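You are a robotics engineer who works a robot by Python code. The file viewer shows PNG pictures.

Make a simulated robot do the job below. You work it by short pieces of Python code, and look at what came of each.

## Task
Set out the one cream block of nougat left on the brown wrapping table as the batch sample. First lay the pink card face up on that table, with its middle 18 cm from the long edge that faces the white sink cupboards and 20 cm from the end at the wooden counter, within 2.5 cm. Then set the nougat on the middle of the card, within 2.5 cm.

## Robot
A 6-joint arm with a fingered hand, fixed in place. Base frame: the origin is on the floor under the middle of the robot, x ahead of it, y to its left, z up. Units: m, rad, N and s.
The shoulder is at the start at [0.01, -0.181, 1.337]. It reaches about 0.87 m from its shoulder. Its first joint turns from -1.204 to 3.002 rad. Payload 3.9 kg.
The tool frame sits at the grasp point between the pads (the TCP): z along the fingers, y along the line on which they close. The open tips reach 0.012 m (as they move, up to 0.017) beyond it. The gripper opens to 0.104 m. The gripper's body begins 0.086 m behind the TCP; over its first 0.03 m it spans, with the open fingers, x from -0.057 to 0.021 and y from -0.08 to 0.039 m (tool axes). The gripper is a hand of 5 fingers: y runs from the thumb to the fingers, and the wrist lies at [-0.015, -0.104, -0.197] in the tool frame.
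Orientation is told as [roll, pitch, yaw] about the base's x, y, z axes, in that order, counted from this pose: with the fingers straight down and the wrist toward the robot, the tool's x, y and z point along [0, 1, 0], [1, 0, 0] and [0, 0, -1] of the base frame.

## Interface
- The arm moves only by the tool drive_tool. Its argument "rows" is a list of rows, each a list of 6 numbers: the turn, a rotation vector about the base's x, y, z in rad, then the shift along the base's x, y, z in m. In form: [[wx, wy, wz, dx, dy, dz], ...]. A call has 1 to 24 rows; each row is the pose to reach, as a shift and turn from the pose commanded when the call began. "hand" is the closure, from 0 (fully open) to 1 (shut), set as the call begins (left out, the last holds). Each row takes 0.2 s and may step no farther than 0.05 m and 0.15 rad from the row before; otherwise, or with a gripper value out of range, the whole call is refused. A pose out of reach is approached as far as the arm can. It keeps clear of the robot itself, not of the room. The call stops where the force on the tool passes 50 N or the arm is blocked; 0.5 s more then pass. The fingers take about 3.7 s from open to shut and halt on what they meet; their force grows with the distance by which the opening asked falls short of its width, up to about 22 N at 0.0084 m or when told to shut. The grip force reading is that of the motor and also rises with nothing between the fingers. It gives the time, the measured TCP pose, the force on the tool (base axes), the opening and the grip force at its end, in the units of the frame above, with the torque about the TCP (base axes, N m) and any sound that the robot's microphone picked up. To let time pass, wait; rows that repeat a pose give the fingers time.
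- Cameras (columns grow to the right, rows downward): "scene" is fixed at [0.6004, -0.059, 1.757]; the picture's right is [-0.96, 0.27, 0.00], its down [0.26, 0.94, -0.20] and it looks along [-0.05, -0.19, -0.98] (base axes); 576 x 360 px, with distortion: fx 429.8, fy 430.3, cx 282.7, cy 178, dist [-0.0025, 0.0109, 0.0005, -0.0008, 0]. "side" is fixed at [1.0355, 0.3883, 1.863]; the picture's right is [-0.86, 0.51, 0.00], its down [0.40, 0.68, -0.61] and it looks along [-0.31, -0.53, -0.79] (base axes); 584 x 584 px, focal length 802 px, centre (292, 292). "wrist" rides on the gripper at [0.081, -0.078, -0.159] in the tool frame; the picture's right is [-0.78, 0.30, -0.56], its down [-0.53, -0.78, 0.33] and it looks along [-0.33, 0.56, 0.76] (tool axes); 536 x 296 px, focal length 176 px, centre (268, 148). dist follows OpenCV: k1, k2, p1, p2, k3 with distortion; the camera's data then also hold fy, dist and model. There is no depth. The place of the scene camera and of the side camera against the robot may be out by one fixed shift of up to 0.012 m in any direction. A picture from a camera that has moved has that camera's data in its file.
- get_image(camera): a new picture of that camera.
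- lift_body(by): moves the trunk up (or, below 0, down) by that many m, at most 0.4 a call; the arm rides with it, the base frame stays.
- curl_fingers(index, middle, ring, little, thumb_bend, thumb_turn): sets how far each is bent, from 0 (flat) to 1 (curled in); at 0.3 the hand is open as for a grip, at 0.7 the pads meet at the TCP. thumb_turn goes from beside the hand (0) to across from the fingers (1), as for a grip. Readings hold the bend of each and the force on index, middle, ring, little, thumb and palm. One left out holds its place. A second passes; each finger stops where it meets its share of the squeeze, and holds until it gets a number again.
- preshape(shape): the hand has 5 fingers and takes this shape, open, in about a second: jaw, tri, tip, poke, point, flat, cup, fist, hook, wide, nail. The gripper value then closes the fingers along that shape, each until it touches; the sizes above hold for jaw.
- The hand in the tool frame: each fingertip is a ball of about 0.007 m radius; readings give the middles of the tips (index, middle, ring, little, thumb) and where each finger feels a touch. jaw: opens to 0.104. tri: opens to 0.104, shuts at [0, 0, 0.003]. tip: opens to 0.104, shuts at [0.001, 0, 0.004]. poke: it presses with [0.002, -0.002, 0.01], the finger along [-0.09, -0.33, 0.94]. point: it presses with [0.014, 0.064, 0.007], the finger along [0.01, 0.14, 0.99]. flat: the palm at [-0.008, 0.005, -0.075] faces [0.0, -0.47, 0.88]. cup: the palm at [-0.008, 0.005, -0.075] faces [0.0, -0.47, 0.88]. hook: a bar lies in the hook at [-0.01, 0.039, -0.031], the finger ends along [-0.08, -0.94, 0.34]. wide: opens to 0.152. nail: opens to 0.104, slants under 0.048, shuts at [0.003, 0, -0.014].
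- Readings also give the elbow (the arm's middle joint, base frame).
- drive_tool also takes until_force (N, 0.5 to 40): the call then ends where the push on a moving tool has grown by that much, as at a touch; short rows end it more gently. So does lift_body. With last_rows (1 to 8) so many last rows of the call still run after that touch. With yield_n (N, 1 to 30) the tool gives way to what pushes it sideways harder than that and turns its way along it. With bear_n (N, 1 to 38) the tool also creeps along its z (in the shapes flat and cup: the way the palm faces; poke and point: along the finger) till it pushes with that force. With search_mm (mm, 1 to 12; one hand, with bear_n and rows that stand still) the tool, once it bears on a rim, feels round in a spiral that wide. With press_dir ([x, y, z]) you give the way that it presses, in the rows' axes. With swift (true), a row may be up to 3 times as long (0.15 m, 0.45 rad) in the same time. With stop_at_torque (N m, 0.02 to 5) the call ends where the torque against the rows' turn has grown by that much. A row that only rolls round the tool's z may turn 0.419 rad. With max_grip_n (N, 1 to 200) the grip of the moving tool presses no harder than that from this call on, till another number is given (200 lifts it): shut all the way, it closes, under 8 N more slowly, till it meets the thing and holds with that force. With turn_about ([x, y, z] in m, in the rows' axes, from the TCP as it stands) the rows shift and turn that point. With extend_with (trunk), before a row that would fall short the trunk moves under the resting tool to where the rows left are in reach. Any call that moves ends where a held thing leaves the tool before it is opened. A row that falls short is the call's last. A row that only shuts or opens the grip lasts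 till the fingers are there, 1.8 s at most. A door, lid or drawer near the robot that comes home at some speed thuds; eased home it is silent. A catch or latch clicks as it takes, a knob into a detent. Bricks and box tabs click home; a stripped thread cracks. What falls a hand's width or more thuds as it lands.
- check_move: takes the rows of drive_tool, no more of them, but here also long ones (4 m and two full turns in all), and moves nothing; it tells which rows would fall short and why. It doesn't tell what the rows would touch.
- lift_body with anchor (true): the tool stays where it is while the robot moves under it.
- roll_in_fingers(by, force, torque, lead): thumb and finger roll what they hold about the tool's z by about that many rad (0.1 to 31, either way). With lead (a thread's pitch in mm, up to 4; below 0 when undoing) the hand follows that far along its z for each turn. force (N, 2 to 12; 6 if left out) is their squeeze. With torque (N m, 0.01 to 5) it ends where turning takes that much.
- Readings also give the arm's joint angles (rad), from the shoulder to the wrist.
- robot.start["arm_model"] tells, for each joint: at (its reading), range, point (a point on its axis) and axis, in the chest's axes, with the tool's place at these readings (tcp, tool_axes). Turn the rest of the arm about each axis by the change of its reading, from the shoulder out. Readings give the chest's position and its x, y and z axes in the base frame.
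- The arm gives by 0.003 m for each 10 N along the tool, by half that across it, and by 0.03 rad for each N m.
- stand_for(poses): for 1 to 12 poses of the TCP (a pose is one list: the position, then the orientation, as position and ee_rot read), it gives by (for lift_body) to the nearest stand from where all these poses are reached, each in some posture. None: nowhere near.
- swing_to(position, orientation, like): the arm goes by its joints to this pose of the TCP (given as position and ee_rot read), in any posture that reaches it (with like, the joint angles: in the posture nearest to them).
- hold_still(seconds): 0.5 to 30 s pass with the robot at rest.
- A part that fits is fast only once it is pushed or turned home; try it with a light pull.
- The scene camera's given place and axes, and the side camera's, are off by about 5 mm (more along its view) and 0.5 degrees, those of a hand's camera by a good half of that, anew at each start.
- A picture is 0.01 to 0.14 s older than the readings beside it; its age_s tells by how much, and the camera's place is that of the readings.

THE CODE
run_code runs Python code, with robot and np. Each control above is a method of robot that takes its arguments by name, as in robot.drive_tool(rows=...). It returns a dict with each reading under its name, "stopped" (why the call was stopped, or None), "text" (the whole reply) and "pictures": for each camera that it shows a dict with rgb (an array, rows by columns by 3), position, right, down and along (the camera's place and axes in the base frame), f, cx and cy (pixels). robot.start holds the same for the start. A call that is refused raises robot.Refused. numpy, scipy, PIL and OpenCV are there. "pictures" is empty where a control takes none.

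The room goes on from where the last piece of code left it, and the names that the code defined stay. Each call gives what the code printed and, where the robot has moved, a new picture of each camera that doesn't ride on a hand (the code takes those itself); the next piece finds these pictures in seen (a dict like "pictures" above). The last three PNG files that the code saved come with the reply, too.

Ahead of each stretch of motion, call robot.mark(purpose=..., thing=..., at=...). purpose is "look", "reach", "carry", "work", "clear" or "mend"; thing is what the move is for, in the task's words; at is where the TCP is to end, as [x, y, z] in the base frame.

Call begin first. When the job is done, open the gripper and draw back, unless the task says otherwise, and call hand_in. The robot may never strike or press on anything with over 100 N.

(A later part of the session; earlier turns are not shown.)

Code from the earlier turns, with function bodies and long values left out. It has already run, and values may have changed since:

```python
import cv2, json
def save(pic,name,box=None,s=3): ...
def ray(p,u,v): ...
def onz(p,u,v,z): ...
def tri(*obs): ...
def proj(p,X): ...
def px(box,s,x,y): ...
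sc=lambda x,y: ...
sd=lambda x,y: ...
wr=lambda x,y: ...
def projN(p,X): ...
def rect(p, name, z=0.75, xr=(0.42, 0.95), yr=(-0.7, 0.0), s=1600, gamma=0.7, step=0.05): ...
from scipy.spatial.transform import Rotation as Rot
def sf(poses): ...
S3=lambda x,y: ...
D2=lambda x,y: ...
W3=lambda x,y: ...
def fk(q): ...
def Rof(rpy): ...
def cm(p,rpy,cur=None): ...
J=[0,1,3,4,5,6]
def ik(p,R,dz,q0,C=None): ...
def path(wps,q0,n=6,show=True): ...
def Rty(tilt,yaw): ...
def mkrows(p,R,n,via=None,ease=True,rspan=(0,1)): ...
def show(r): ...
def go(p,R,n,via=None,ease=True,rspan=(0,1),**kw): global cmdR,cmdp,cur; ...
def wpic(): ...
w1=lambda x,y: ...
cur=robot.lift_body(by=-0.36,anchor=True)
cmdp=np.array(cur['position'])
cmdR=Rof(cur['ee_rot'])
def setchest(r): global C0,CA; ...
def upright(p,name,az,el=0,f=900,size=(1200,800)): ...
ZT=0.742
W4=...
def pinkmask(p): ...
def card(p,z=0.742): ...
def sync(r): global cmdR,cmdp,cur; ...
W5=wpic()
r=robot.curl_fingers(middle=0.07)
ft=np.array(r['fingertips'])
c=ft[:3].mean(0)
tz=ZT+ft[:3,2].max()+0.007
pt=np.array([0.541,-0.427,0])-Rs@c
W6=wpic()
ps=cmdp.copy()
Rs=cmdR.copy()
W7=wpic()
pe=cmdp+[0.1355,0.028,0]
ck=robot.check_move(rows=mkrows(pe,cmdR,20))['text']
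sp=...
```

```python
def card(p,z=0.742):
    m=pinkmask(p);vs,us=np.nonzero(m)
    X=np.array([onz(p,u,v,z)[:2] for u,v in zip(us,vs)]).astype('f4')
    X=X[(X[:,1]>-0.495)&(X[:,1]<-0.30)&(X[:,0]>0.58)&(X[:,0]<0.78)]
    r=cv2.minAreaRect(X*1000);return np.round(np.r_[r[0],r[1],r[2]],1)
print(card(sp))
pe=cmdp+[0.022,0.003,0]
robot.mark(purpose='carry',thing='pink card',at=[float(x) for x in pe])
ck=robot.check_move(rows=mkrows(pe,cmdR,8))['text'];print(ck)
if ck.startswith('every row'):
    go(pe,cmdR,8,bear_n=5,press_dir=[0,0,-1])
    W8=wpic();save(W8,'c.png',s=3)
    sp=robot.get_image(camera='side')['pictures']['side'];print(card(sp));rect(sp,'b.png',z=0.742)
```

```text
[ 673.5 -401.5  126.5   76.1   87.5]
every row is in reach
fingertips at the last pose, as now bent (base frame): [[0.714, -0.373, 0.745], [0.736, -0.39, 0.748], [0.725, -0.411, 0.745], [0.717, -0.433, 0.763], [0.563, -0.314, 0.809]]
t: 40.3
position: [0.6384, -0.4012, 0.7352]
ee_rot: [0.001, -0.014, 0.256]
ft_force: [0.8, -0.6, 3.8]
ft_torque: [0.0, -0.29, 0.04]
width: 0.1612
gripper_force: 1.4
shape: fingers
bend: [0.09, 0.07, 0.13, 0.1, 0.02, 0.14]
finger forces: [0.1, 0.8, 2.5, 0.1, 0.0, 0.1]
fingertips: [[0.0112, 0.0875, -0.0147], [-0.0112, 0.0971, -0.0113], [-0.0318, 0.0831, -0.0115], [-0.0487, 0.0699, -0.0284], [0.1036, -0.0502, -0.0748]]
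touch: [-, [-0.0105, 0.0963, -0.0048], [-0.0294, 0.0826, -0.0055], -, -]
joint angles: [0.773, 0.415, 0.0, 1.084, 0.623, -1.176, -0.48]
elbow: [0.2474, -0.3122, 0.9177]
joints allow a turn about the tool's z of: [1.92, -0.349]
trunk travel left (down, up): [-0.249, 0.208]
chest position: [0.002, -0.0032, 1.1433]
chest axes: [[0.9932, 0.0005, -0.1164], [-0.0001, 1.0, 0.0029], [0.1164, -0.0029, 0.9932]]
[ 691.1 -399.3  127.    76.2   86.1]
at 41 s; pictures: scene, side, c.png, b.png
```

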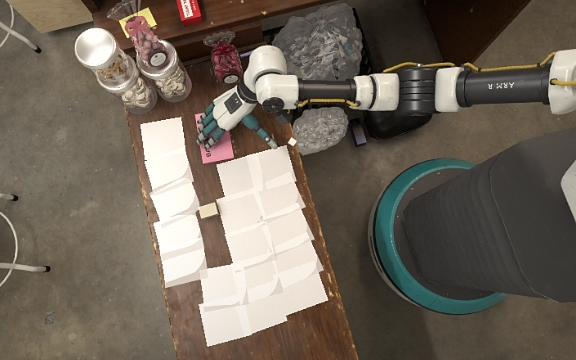

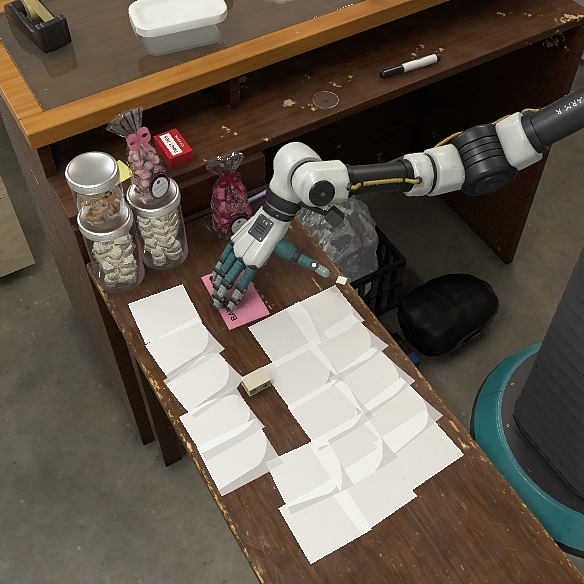

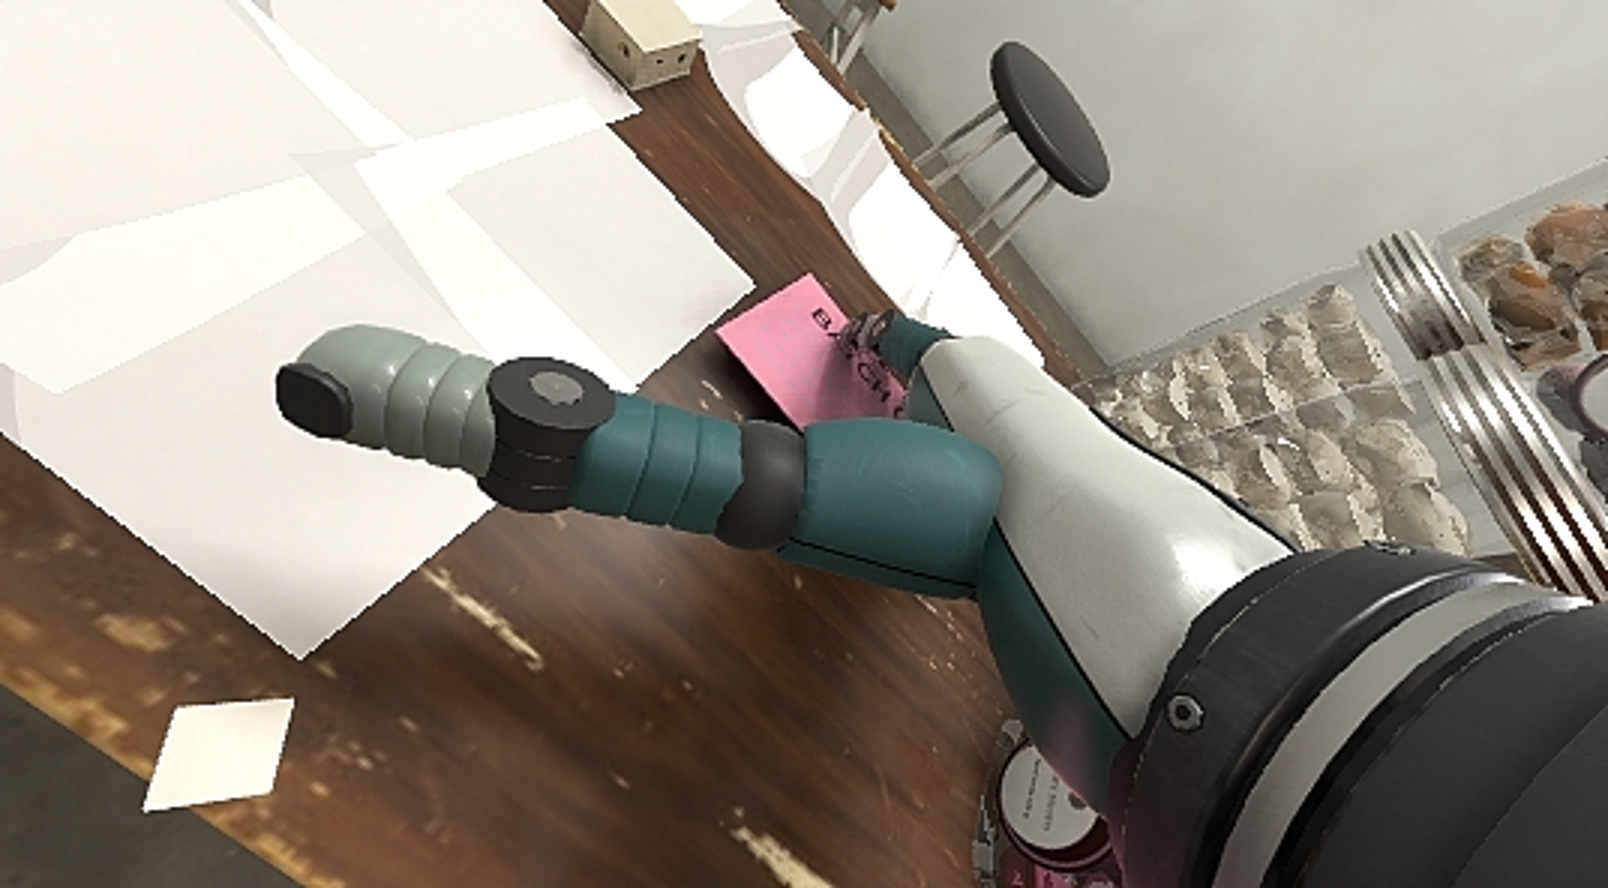

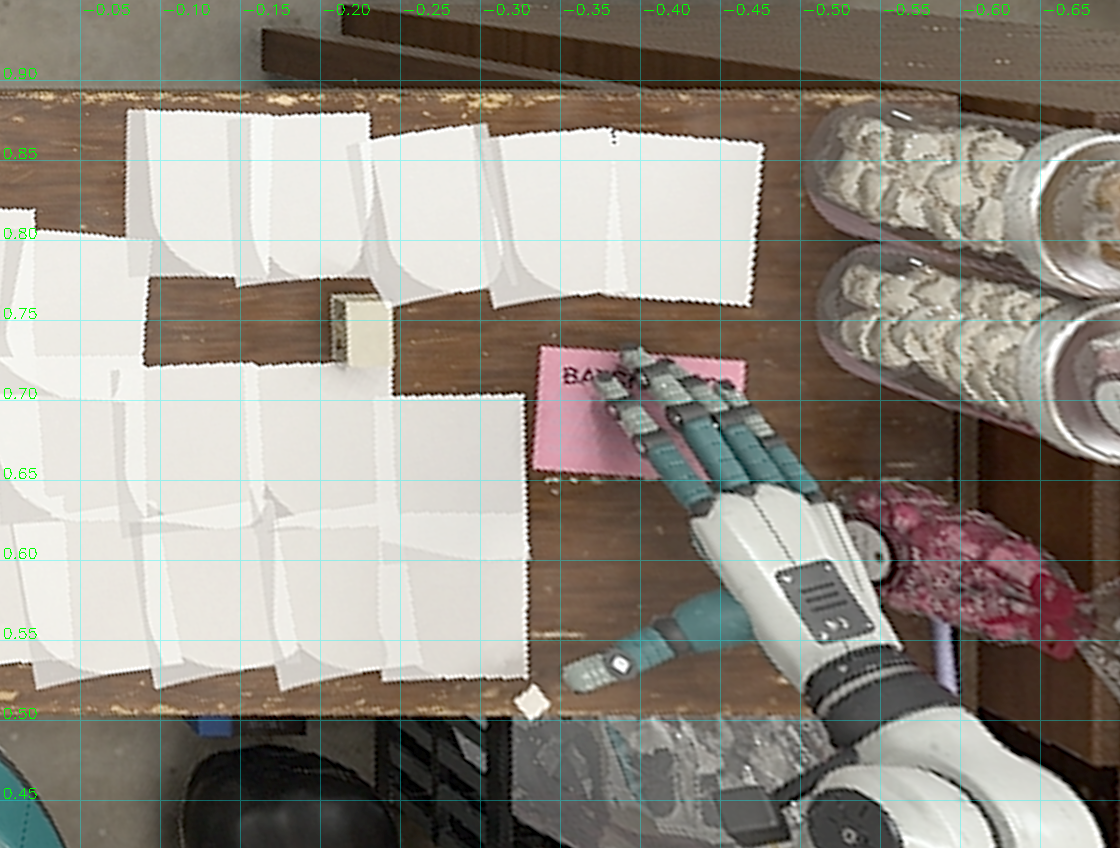

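```python
save(W4,'a.png',box=(250,20,305,70),s=16);save(W8,'b.png',box=(185,0,245,45),s=16);save(W5,'c.png',box=(240,38,295,85),s=16)
def chest(tr):  # tr: total trunk travel (negative), fitted to the readings at -0.19 and -0.36
    a=0.116+(-tr-0.19)*(0.373-0.116)/0.17
    return np.array([0.002+(np.sin(a)-np.sin(0.116))*0.271,-0.004,1.1435+(tr+0.19)+(np.cos(a)-np.cos(0.116))*0.271]),Rot.from_rotvec([0,a,0]).as_matrix()
for tr in [-0.33,-0.36,-0.39,-0.42]:
    C0,CA=chest(tr)
    for tilt in [0.15,0.2,0.25,0.3]:
        q,e,pp=ik(np.array([0.745,-0.22,0.757]),Rty(tilt,1.55),0,[1.54,0.18,0,1.0,0.8,-1.87,-1.47])
        q2,e2,_=ik(np.array([0.74,-0.22,0.81]),Rty(tilt,1.55),0,q)
        print(tr,tilt,q[J].round(2),round(e,4),pp[3].round(3),'|',q2[J].round(2),round(e2,4))
```

```text
-0.33 0.15 [ 1.76  0.15  0.32  0.69 -1.67 -1.65] 0.0027 [ 0.425 -0.23   0.965] | [ 1.78  0.16  0.45  0.71 -1.79 -1.55] 0.0
-0.33 0.2 [ 1.62  0.16  0.6   0.73 -1.74 -1.58] 0.0 [ 0.419 -0.233  0.919] | [ 1.66  0.17  0.7   0.75 -1.85 -1.49] 0.0
-0.33 0.25 [ 1.54  0.17  0.77  0.76 -1.76 -1.55] 0.0 [ 0.412 -0.236  0.892] | [ 1.59  0.18  0.84  0.78 -1.86 -1.47] 0.0
-0.33 0.3 [ 1.47  0.18  0.89  0.78 -1.76 -1.54] 0.0 [ 0.406 -0.238  0.873] | [ 1.53  0.18  0.95  0.8  -1.86 -1.46] 0.0
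-0.36 0.15 [ 1.71  0.16  0.64  0.74 -1.84 -1.5 ] 0.0 [ 0.432 -0.234  0.897] | [ 1.78  0.17  0.68  0.75 -1.93 -1.43] 0.0
-0.36 0.2 [ 1.63  0.17  0.8   0.77 -1.86 -1.47] 0.0 [ 0.427 -0.236  0.872] | [ 1.71  0.18  0.83  0.78 -1.94 -1.41] 0.0
-0.36 0.25 [ 1.57  0.18  0.92  0.79 -1.86 -1.46] 0.0 [ 0.422 -0.239  0.853] | [ 1.65  0.18  0.94  0.81 -1.94 -1.39] 0.0
-0.36 0.3 [ 1.52  0.19  1.01  0.81 -1.85 -1.45] 0.0 [ 0.416 -0.242  0.837] | [ 1.6   0.19  1.04  0.82 -1.93 -1.38] 0.0
-0.39 0.15 [ 1.74  0.17  0.79  0.78 -1.95 -1.4 ] 0.0 [ 0.442 -0.236  0.857] | [ 1.85  0.17  0.76  0.78 -2.01 -1.36] 0.0009
-0.39 0.2 [ 1.68  0.18  0.91  0.8  -1.95 -1.39] 0.0 [ 0.438 -0.239  0.838] | [ 1.79  0.18  0.87  0.81 -2.01 -1.34] 0.0024
-0.39 0.25 [ 1.63  0.19  1.01  0.82 -1.95 -1.38] 0.0 [ 0.433 -0.242  0.822] | [ 1.73  0.19  0.99  0.83 -2.01 -1.33] 0.0016
-0.39 0.3 [ 1.59  0.2   1.1   0.84 -1.93 -1.37] 0.0 [ 0.429 -0.245  0.808] | [ 1.68  0.2   1.09  0.85 -2.   -1.32] 0.0
-0.42 0.15 [ 1.84  0.18  0.82  0.79 -2.01 -1.35] 0.0046 [ 0.454 -0.238  0.835] | [ 2.03  0.17  0.6   0.75 -2.01 -1.38] 0.0107
-0.42 0.2 [ 1.78  0.19  0.94  0.82 -2.01 -1.33] 0.0048 [ 0.451 -0.241  0.816] | [ 1.97  0.17  0.71  0.78 -2.01 -1.37] 0.015
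-0.42 0.25 [ 1.72  0.2   1.06  0.85 -2.01 -1.31] 0.0026 [ 0.447 -0.244  0.798] | [ 1.9   0.18  0.86  0.81 -2.01 -1.34] 0.017
-0.42 0.3 [ 1.67  0.21  1.15  0.87 -2.   -1.31] 0.0 [ 0.442 -0.247  0.783] | [ 1.81  0.2   1.03  0.86 -2.01 -1.3 ] 0.0158
at 41 s; pictures: a.png, b.png, c.png
```

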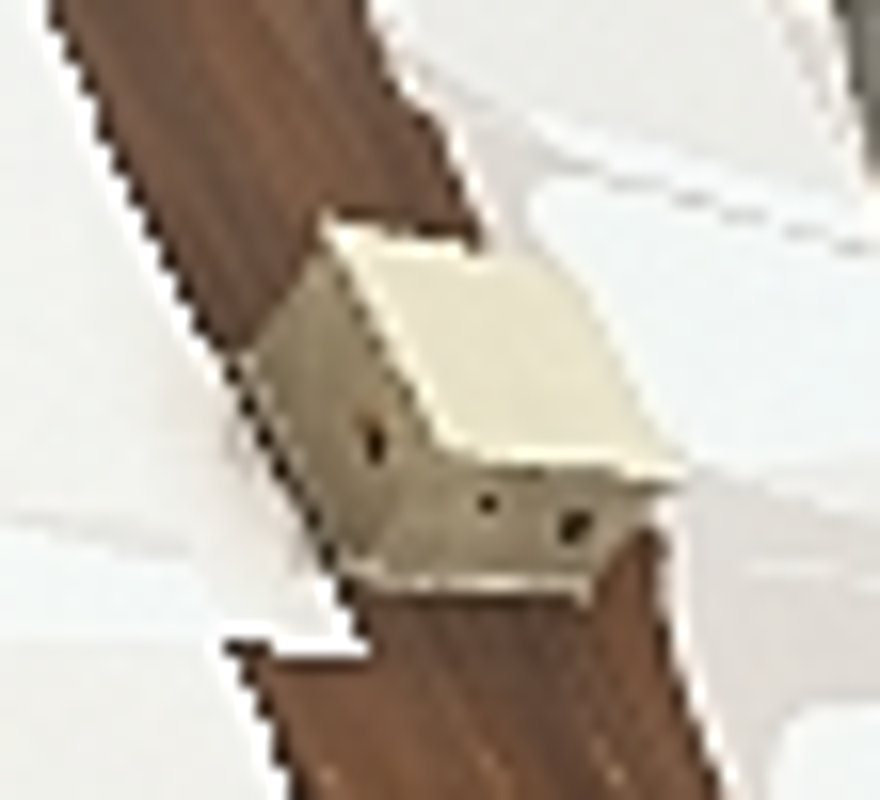

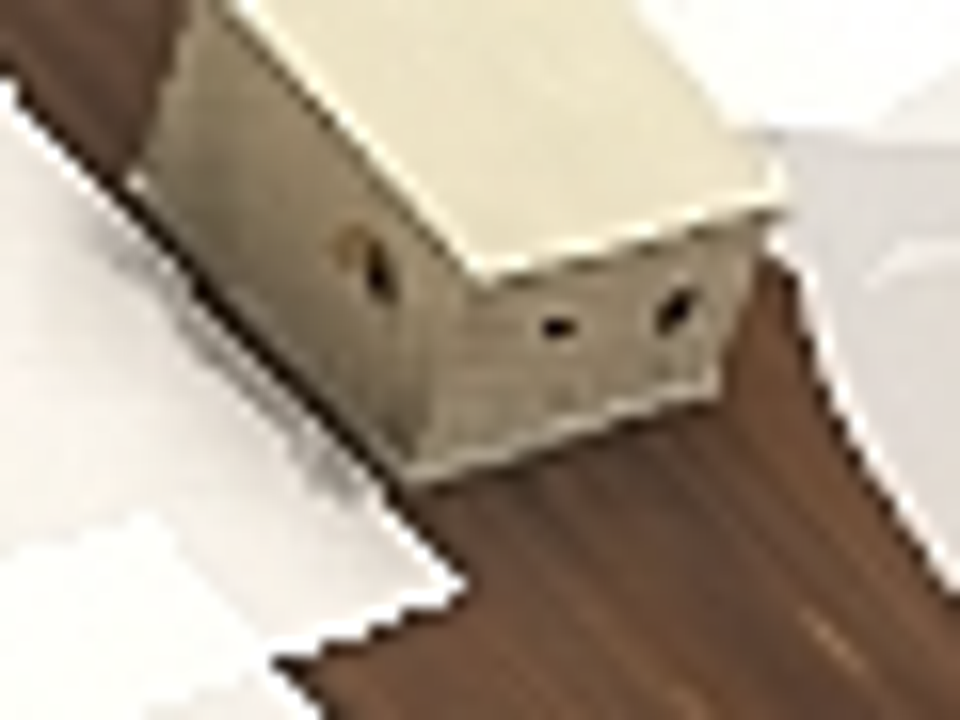

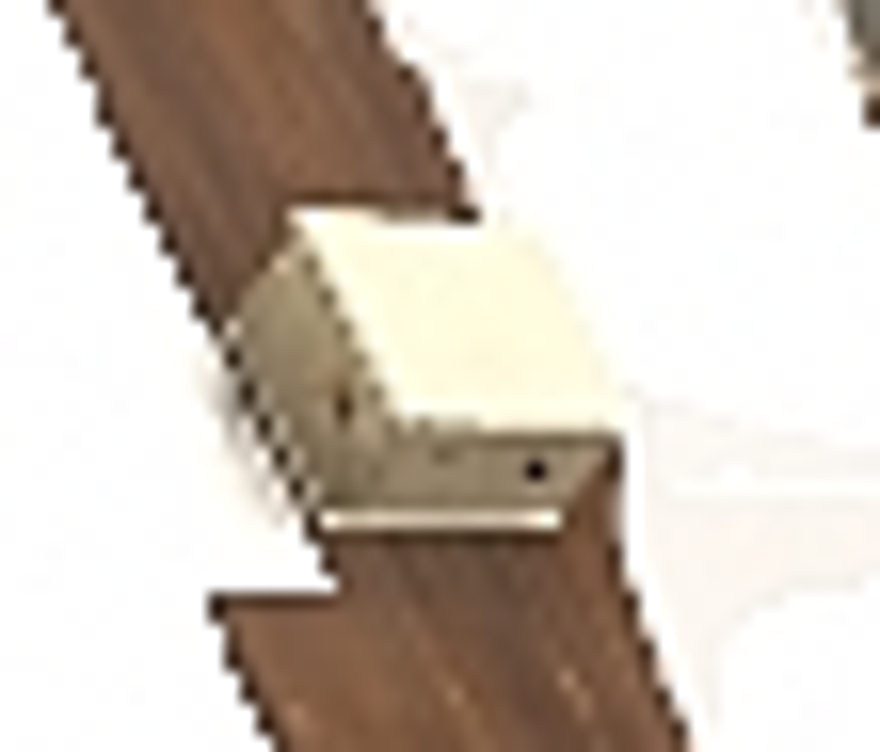

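```python
A=lambda x,y:(W4,*px((250,20),16,x,y));B=lambda x,y:(W8,*px((185,0),16,x,y));Cc=lambda x,y:(W5,*px((240,38),16,x,y))
for nm,o in {'b near +y':[A(238,360),B(128,182),Cc(230,335)],'b near -y':[A(350,592),B(405,492),Cc(320,533)],'b far -y':[A(590,603),B(718,398),Cc(560,533)]}.items():
    print(nm,[onz(*k,0.742)[:2] for k in o])
for z in [0.760,0.763]:
  for nm,o in {'t near +y':[A(322,213),Cc(288,208)],'t near -y':[A(445,452),B(482,277),Cc(400,422)],'t far -y':[A(690,472),B(790,195),Cc(628,425)]}.items():
    print(z,nm,[onz(*k,z)[:2] for k in o])
sync(cur)
p1=[0.63,-0.30,0.82];R1=Rty(0.15,0.8);via=[cmdp+[0,0,0.05],cmdp+[0,0.01,0.085]]
ck=robot.check_move(rows=mkrows(p1,R1,11,via=via,rspan=(0.2,1)))['text'];print(ck)
if ck.startswith('every row'):
    robot.mark(purpose='clear',thing='pink card',at=p1)
    go(p1,R1,11,via=via,rspan=(0.2,1))
    robot.mark(purpose='reach',thing='nougat',at=[0.745,-0.22,0.757])
    r=robot.preshape(shape='tri');print(r['bend'])
    r=robot.lift_body(by=-0.16,anchor=True);print(r['text']);sync(r)
    W9=wpic();save(W9,'c.png',s=3)
    sp=robot.get_image(camera='side')['pictures']['side'];print(card(sp));rect(sp,'b.png',z=0.742)
    rect(W9,'a.png',z=0.742,xr=(0.62,0.85),yr=(-0.4,-0.1),s=4000,step=0.02,gamma=1)
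```

```text
b near +y [array([ 0.7284, -0.2037]), array([ 0.7268, -0.2065]), array([ 0.7275, -0.206 ])]
b near -y [array([ 0.728 , -0.2328]), array([ 0.727 , -0.2338]), array([ 0.7268, -0.2327])]
b far -y [array([ 0.7686, -0.2308]), array([ 0.766 , -0.2332]), array([ 0.7673, -0.2319])]
0.76 t near +y [array([ 0.727 , -0.2031]), array([ 0.7248, -0.2049])]
0.76 t near -y [array([ 0.7275, -0.2317]), array([ 0.7265, -0.234 ]), array([ 0.7262, -0.2325])]
0.76 t far -y [array([ 0.769 , -0.2292]), array([ 0.7644, -0.2326]), array([ 0.7644, -0.231 ])]
0.763 t near +y [array([ 0.7223, -0.207 ]), array([ 0.7211, -0.2079])]
0.763 t near -y [array([ 0.7228, -0.235 ]), array([ 0.7223, -0.2365]), array([ 0.7224, -0.2351])]
0.763 t far -y [array([ 0.7634, -0.2326]), array([ 0.7593, -0.2351]), array([ 0.76  , -0.2336])]
every row is in reach
fingertips at the last pose, as now bent (base frame): [[0.678, -0.235, 0.837], [0.702, -0.24, 0.839], [0.705, -0.264, 0.84], [0.708, -0.285, 0.86], [0.51, -0.264, 0.877]]
t: 43.4
position: [0.6289, -0.3003, 0.8215]
ee_rot: [-0.107, -0.093, 0.796]
ft_force: [0.2, 0.2, 0.4]
ft_torque: [0.02, -0.01, -0.01]
width: 0.1602
gripper_force: 0.1
shape: fingers
bend: [0.13, 0.07, 0.13, 0.1, 0.02, 0.14]
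finger forces: [0.1, 0.1, 0.1, 0.0, 0.1, 0.0]
fingertips: [[0.009, 0.0821, -0.0099], [-0.0112, 0.0971, -0.0113], [-0.0318, 0.0831, -0.0115], [-0.0487, 0.0699, -0.0284], [0.1036, -0.0502, -0.0748]]
joint angles: [0.756, 0.367, 0.0, 1.436, 0.803, -1.489, -0.778]
elbow: [0.2484, -0.3008, 0.9093]
joints allow a turn about the tool's z of: [3.142, -0.873]
trunk travel left (down, up): [-0.249, 0.208]
chest position: [0.0034, -0.0041, 1.1433]
chest axes: [[0.9931, 0.0003, -0.1169], [0.0, 1.0, 0.0029], [0.1169, -0.0029, 0.9931]]
[0.31, 0.29, 0.92, 0.92, 0.26, 0.94]
t: 47.3
position: [0.6276, -0.3007, 0.8217]
ee_rot: [-0.107, -0.092, 0.796]
ft_force: [0.4, -0.6, 0.3]
ft_torque: [0.01, 0.0, 0.0]
width: 0.1032
gripper_force: 0.0
shape: tri
bend: [0.3, 0.3, 0.95, 0.96, 0.3, 0.97]
finger forces: [0.0, 0.0, 0.0, 0.0, 0.1, 0.1]
fingertips: [[0.0091, 0.0582, 0.003], [-0.0087, 0.0586, 0.0044], [-0.0246, -0.0074, -0.0564], [-0.0354, -0.0083, -0.0621], [-0.0004, -0.0606, 0.0022]]
joint angles: [1.147, 0.538, 0.0, 1.82, 1.021, -1.859, -0.401]
elbow: [0.3225, -0.3511, 0.7817]
trunk travel left (down, up): [-0.089, 0.368]
chest position: [0.0644, -0.0024, 0.9698]
chest axes: [[0.9382, 0.001, -0.3461], [0.0, 1.0, 0.003], [0.3462, -0.0028, 0.9382]]
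[ 690.3 -399.1  127.    76.1   85.8]
at 47 s; pictures: scene, side, c.png, b.png, a.png
```

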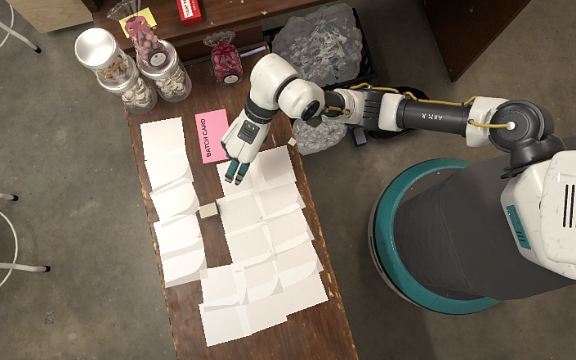

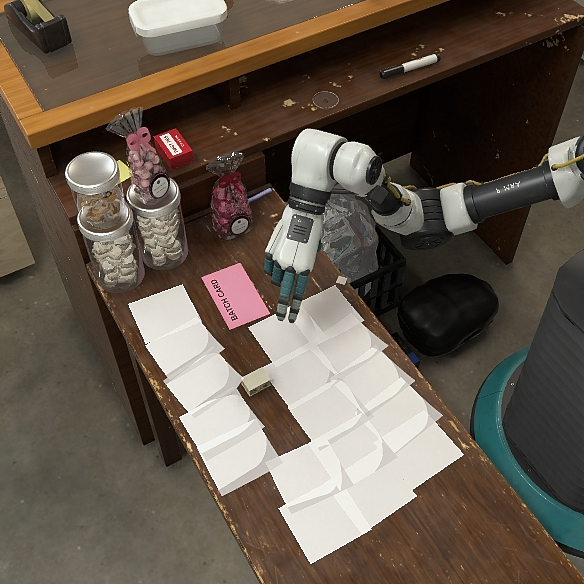

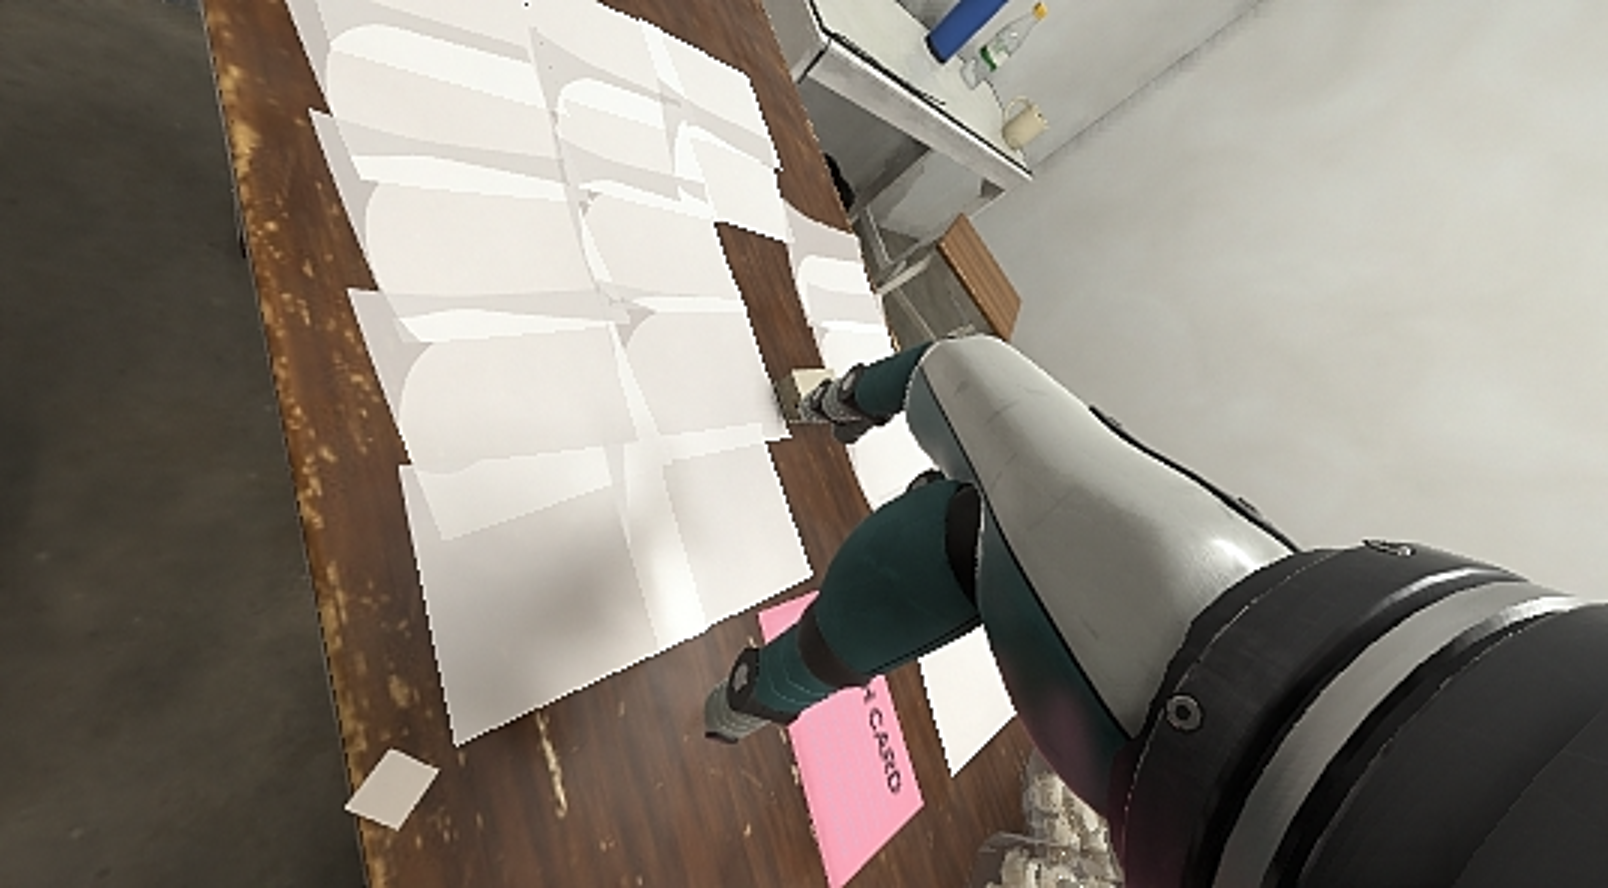

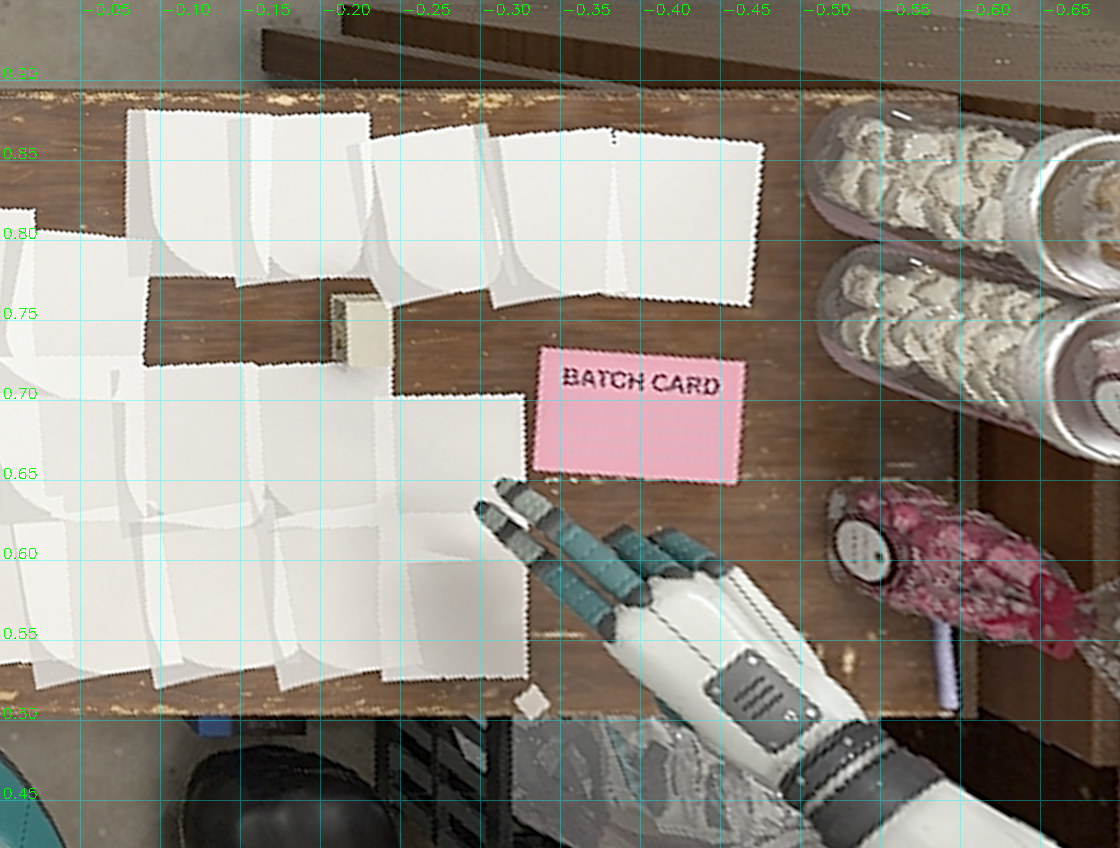

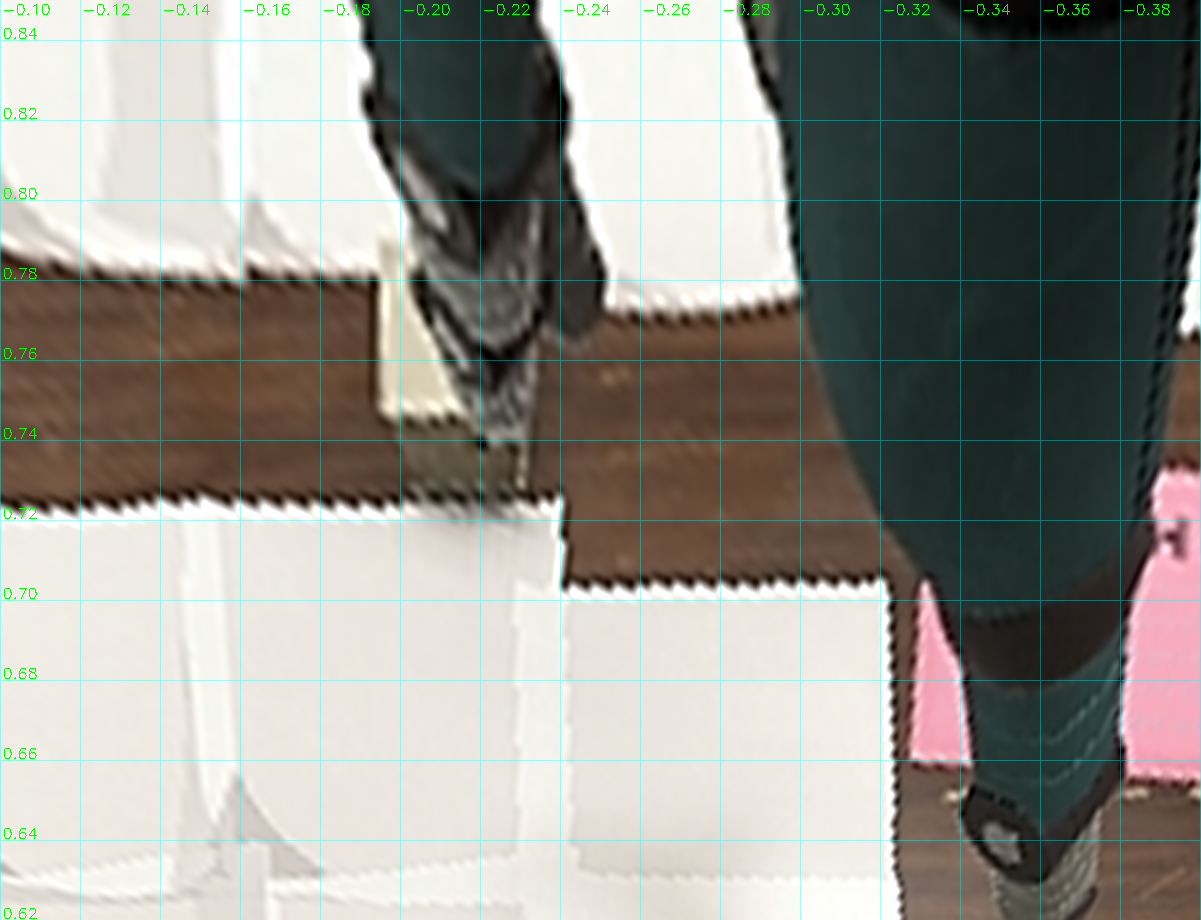

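```python
Rg=Rty(0.2,1.58);pg=np.array([0.747,-0.2185,0.756])
path([(cur['position'],cmdR,0),(pg+[0,0,0.035],Rg,0),(pg,Rg,0)],cur['joint angles'],n=5)
via=[[0.725,-0.24,0.815]]
rows=mkrows(pg+[0,0,0.035],Rg,13,via=via)
ck=robot.check_move(rows=rows+[rows[-1][:3]+list(pg-cmdp)])['text'];print(ck)
if ck.startswith('every row'):
    robot.mark(purpose='reach',thing='nougat',at=[float(x) for x in pg])
    go(pg+[0,0,0.035],Rg,13,via=via,hand=0.48)
    W10=wpic();save(W10,'c.png',s=3)
    rect(W10,'a.png',z=0.760,xr=(0.65,0.82),yr=(-0.33,-0.1),s=5000,step=0.01,gamma=1)
```

```text
[ 0.651 -0.284  0.816] [ 1.22  0.46  1.67  1.   -1.89 -0.61] err 0.000 elb [ 0.35 -0.32  0.79] wr [ 0.57 -0.38  1.  ]
[ 0.675 -0.268  0.809] [ 1.31  0.37  1.51  0.96 -1.93 -0.81] err 0.000 elb [ 0.37 -0.3   0.8 ] wr [ 0.61 -0.37  1.  ]
[ 0.699 -0.251  0.803] [ 1.41  0.29  1.31  0.9  -1.94 -1.02] err 0.000 elb [ 0.39 -0.27  0.83] wr [ 0.65 -0.35  1.  ]
[ 0.723 -0.235  0.797] [ 1.53  0.22  1.05  0.83 -1.93 -1.25] err 0.000 elb [ 0.41 -0.25  0.86] wr [ 0.69 -0.34  0.99]
[ 0.747 -0.218  0.791] [ 1.73  0.16  0.63  0.73 -1.84 -1.54] err 0.000 elb [ 0.43 -0.23  0.92] wr [ 0.72 -0.32  0.99]
--
[ 0.747 -0.219  0.784] [ 1.72  0.16  0.63  0.73 -1.84 -1.54] err 0.000 elb [ 0.43 -0.23  0.92] wr [ 0.72 -0.32  0.98]
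[ 0.747 -0.218  0.777] [ 1.7   0.16  0.64  0.73 -1.83 -1.55] err 0.000 elb [ 0.43 -0.23  0.91] wr [ 0.72 -0.32  0.97]
[ 0.747 -0.218  0.77 ] [ 1.69  0.16  0.64  0.73 -1.82 -1.56] err 0.000 elb [ 0.43 -0.23  0.91] wr [ 0.72 -0.32  0.97]
[ 0.747 -0.218  0.763] [ 1.68  0.16  0.64  0.73 -1.81 -1.56] err 0.000 elb [ 0.43 -0.23  0.91] wr [ 0.72 -0.32  0.96]
[ 0.747 -0.218  0.756] [ 1.67  0.16  0.64  0.73 -1.8  -1.57] err 0.000 elb [ 0.43 -0.23  0.9 ] wr [ 0.72 -0.32  0.95]
--
every row is in reach
fingertips at the last pose, as now bent (base frame): [[0.739, -0.16, 0.749], [0.756, -0.159, 0.752], [0.761, -0.225, 0.814], [0.771, -0.226, 0.822], [0.749, -0.278, 0.752]]
t: 51.0
position: [0.7454, -0.218, 0.7875]
ee_rot: [-0.206, 0.003, 1.585]
ft_force: [-0.5, -0.2, 0.3]
ft_torque: [0.01, 0.02, -0.01]
width: 0.053
gripper_force: 0.0
shape: tri
bend: [0.49, 0.5, 0.95, 0.96, 0.5, 1.0]
finger forces: [0.1, 0.0, 0.0, 0.0, 0.0, 0.0]
fingertips: [[0.0088, 0.0345, 0.0045], [-0.0092, 0.0343, 0.0031], [-0.0246, -0.0074, -0.0564], [-0.0354, -0.0083, -0.0621], [0.0002, -0.0347, 0.0033]]
joint angles: [1.703, 0.154, 0.0, 0.686, 0.735, -1.862, -1.518]
elbow: [0.4238, -0.2323, 0.9172]
joints allow a turn about the tool's z of: [3.491, 0.0]
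trunk travel left (down, up): [-0.089, 0.368]
chest position: [0.0662, -0.0019, 0.9698]
chest axes: [[0.9378, 0.0008, -0.3473], [0.0, 1.0, 0.0024], [0.3473, -0.0023, 0.9378]]
at 51 s; pictures: scene, side, c.png, a.png
```

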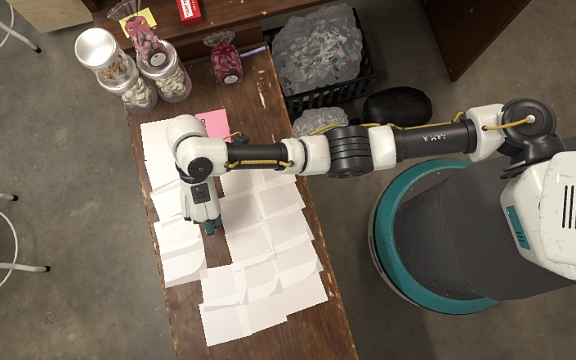

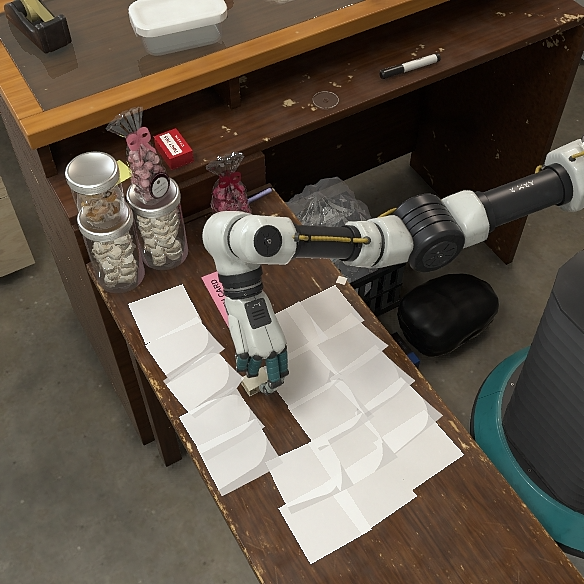

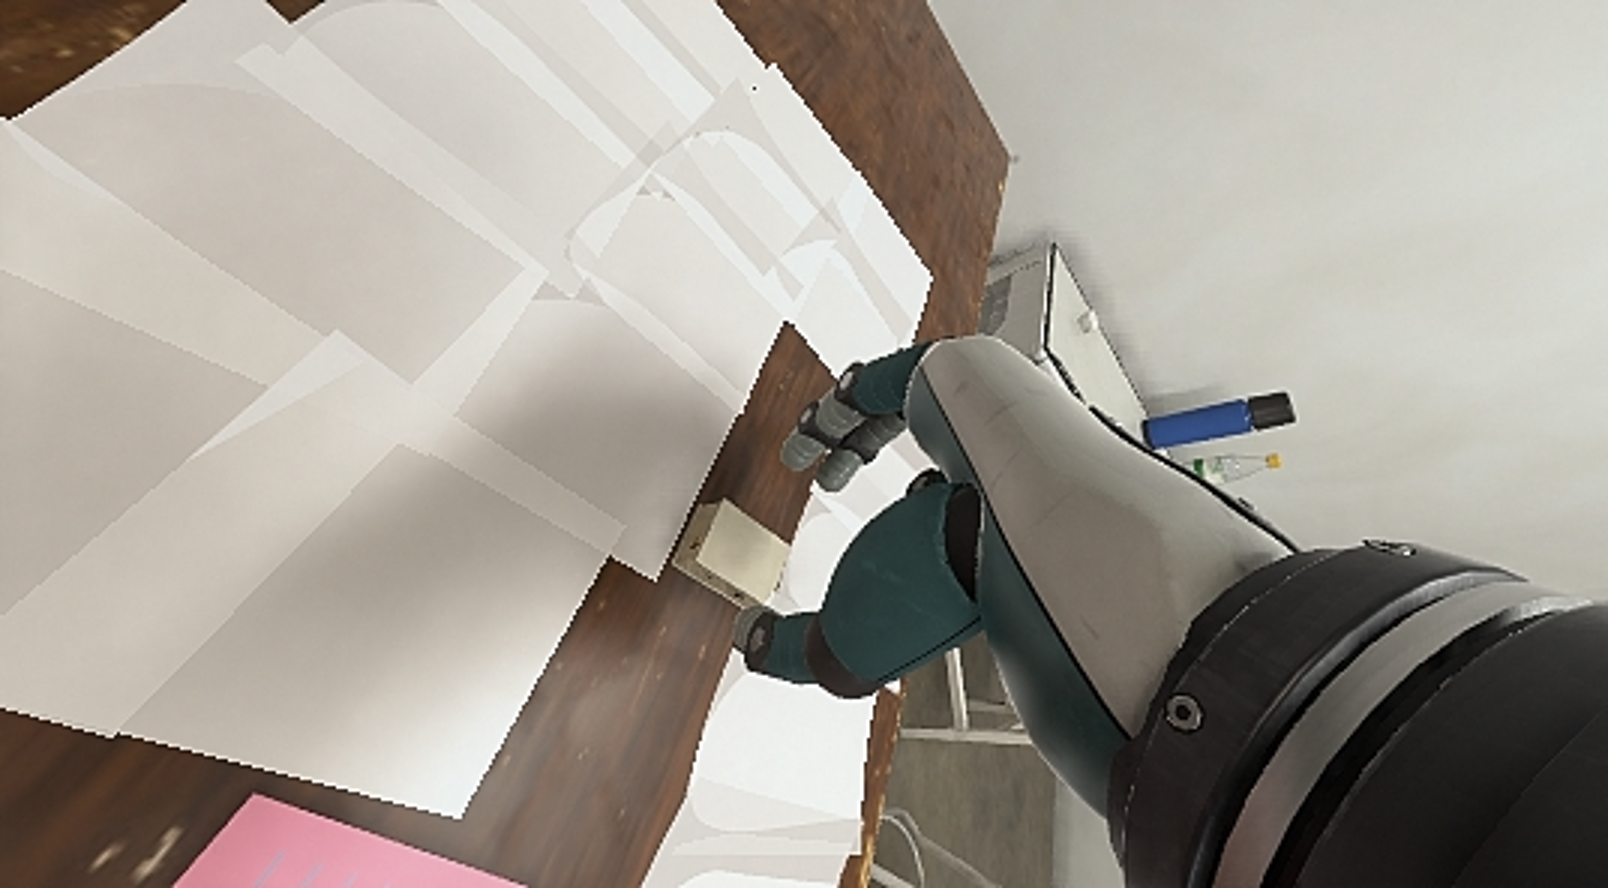

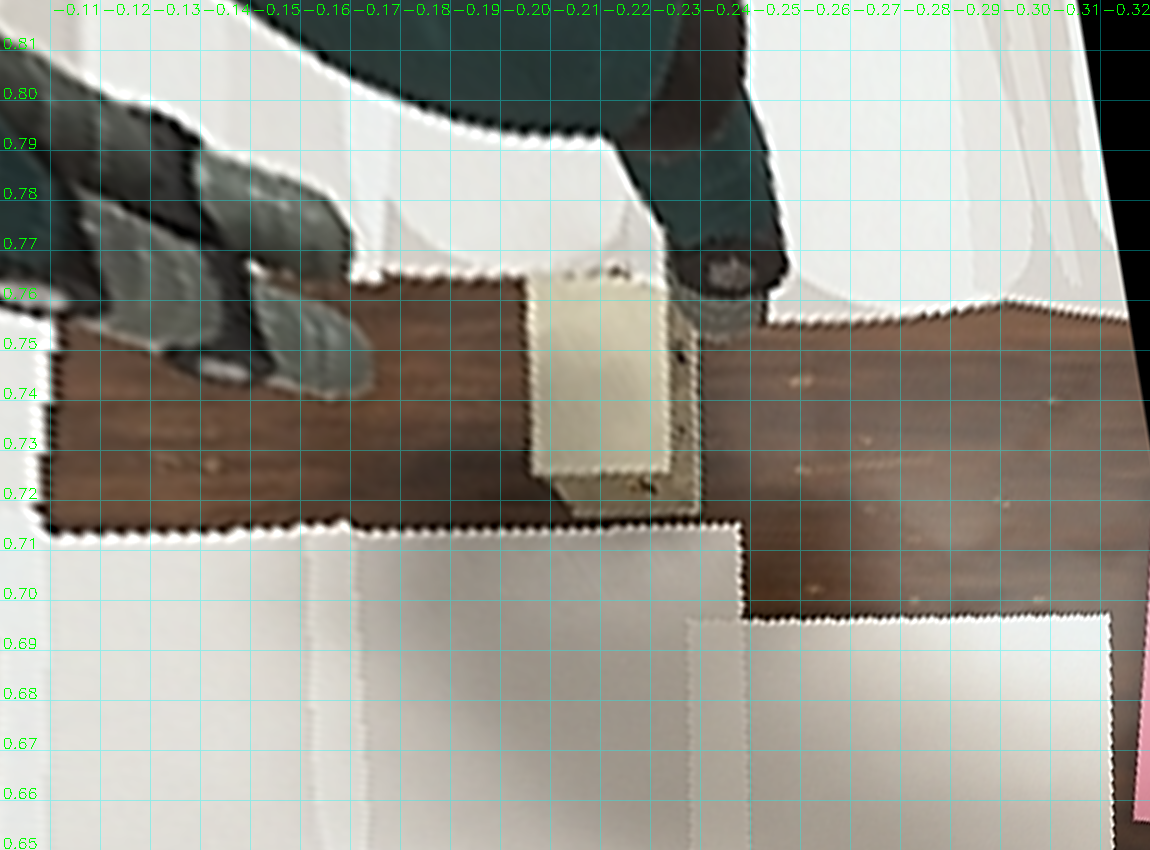

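```python
sync(cur)
pg=np.array([0.7452,-0.2195,0.756])
go(pg,cmdR,8,until_force=3.0)
cur=robot.drive_tool(rows=[[0,0,0,0,0,0]],hand=1.0,max_grip_n=6);print(cur['text'])
W11=wpic();save(W11,'c.png',box=(180,100,360,260),s=6)
save(robot.get_image(camera='side')['pictures']['side'],'b.png',box=(215,330,310,425),s=10)
```

```text
t: 53.0
position: [0.7477, -0.2196, 0.7579]
ee_rot: [-0.204, 0.003, 1.585]
ft_force: [-0.2, 0.1, -0.5]
ft_torque: [-0.03, -0.01, -0.02]
width: 0.053
gripper_force: 0.1
shape: tri
bend: [0.49, 0.5, 0.95, 0.96, 0.5, 1.0]
finger forces: [0.1, 0.1, 0.1, 0.0, 0.0, 0.1]
fingertips: [[0.0088, 0.0345, 0.0045], [-0.0092, 0.0343, 0.0031], [-0.0246, -0.0074, -0.0564], [-0.0354, -0.0083, -0.0621], [0.0002, -0.0347, 0.0033]]
joint angles: [1.658, 0.155, 0.0, 0.672, 0.731, -1.82, -1.555]
elbow: [0.4226, -0.2342, 0.9001]
joints allow a turn about the tool's z of: [3.491, 0.0]
trunk travel left (down, up): [-0.089, 0.368]
chest position: [0.0662, -0.0019, 0.9699]
chest axes: [[0.9378, 0.0008, -0.3472], [0.0, 1.0, 0.0024], [0.3472, -0.0023, 0.9378]]
t: 55.7
position: [0.7476, -0.2196, 0.7581]
ee_rot: [-0.204, 0.003, 1.585]
ft_force: [0.5, -0.5, 0.5]
mean force: [-0.26, 0.01, 0.12]
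ft_torque: [0.01, 0.02, 0.01]
width: 0.0207
gripper_force: 5.5
shape: tri
bend: [0.66, 0.65, 0.99, 1.0, 0.55, 1.0]
finger forces: [3.6, 3.6, 0.0, 0.0, 7.2, 0.0]
fingertips: [[0.0079, 0.0121, 0.0036], [-0.0092, 0.0135, 0.0037], [-0.0228, -0.0069, -0.0606], [-0.0361, -0.0077, -0.0656], [0.0002, -0.0275, 0.0034]]
touch: [[0.0091, 0.0067, 0.0039], [-0.0086, 0.0085, 0.005], -, -, [0.0001, -0.0214, 0.0025]]
joint angles: [1.66, 0.155, 0.0, 0.672, 0.731, -1.82, -1.555]
elbow: [0.4226, -0.2342, 0.9001]
joints allow a turn about the tool's z of: [3.491, 0.0]
trunk travel left (down, up): [-0.089, 0.368]
chest position: [0.0661, -0.0019, 0.9699]
chest axes: [[0.9378, 0.0008, -0.3471], [0.0, 1.0, 0.0024], [0.3471, -0.0022, 0.9378]]
at 56 s; pictures: scene, side, c.png, b.png
```

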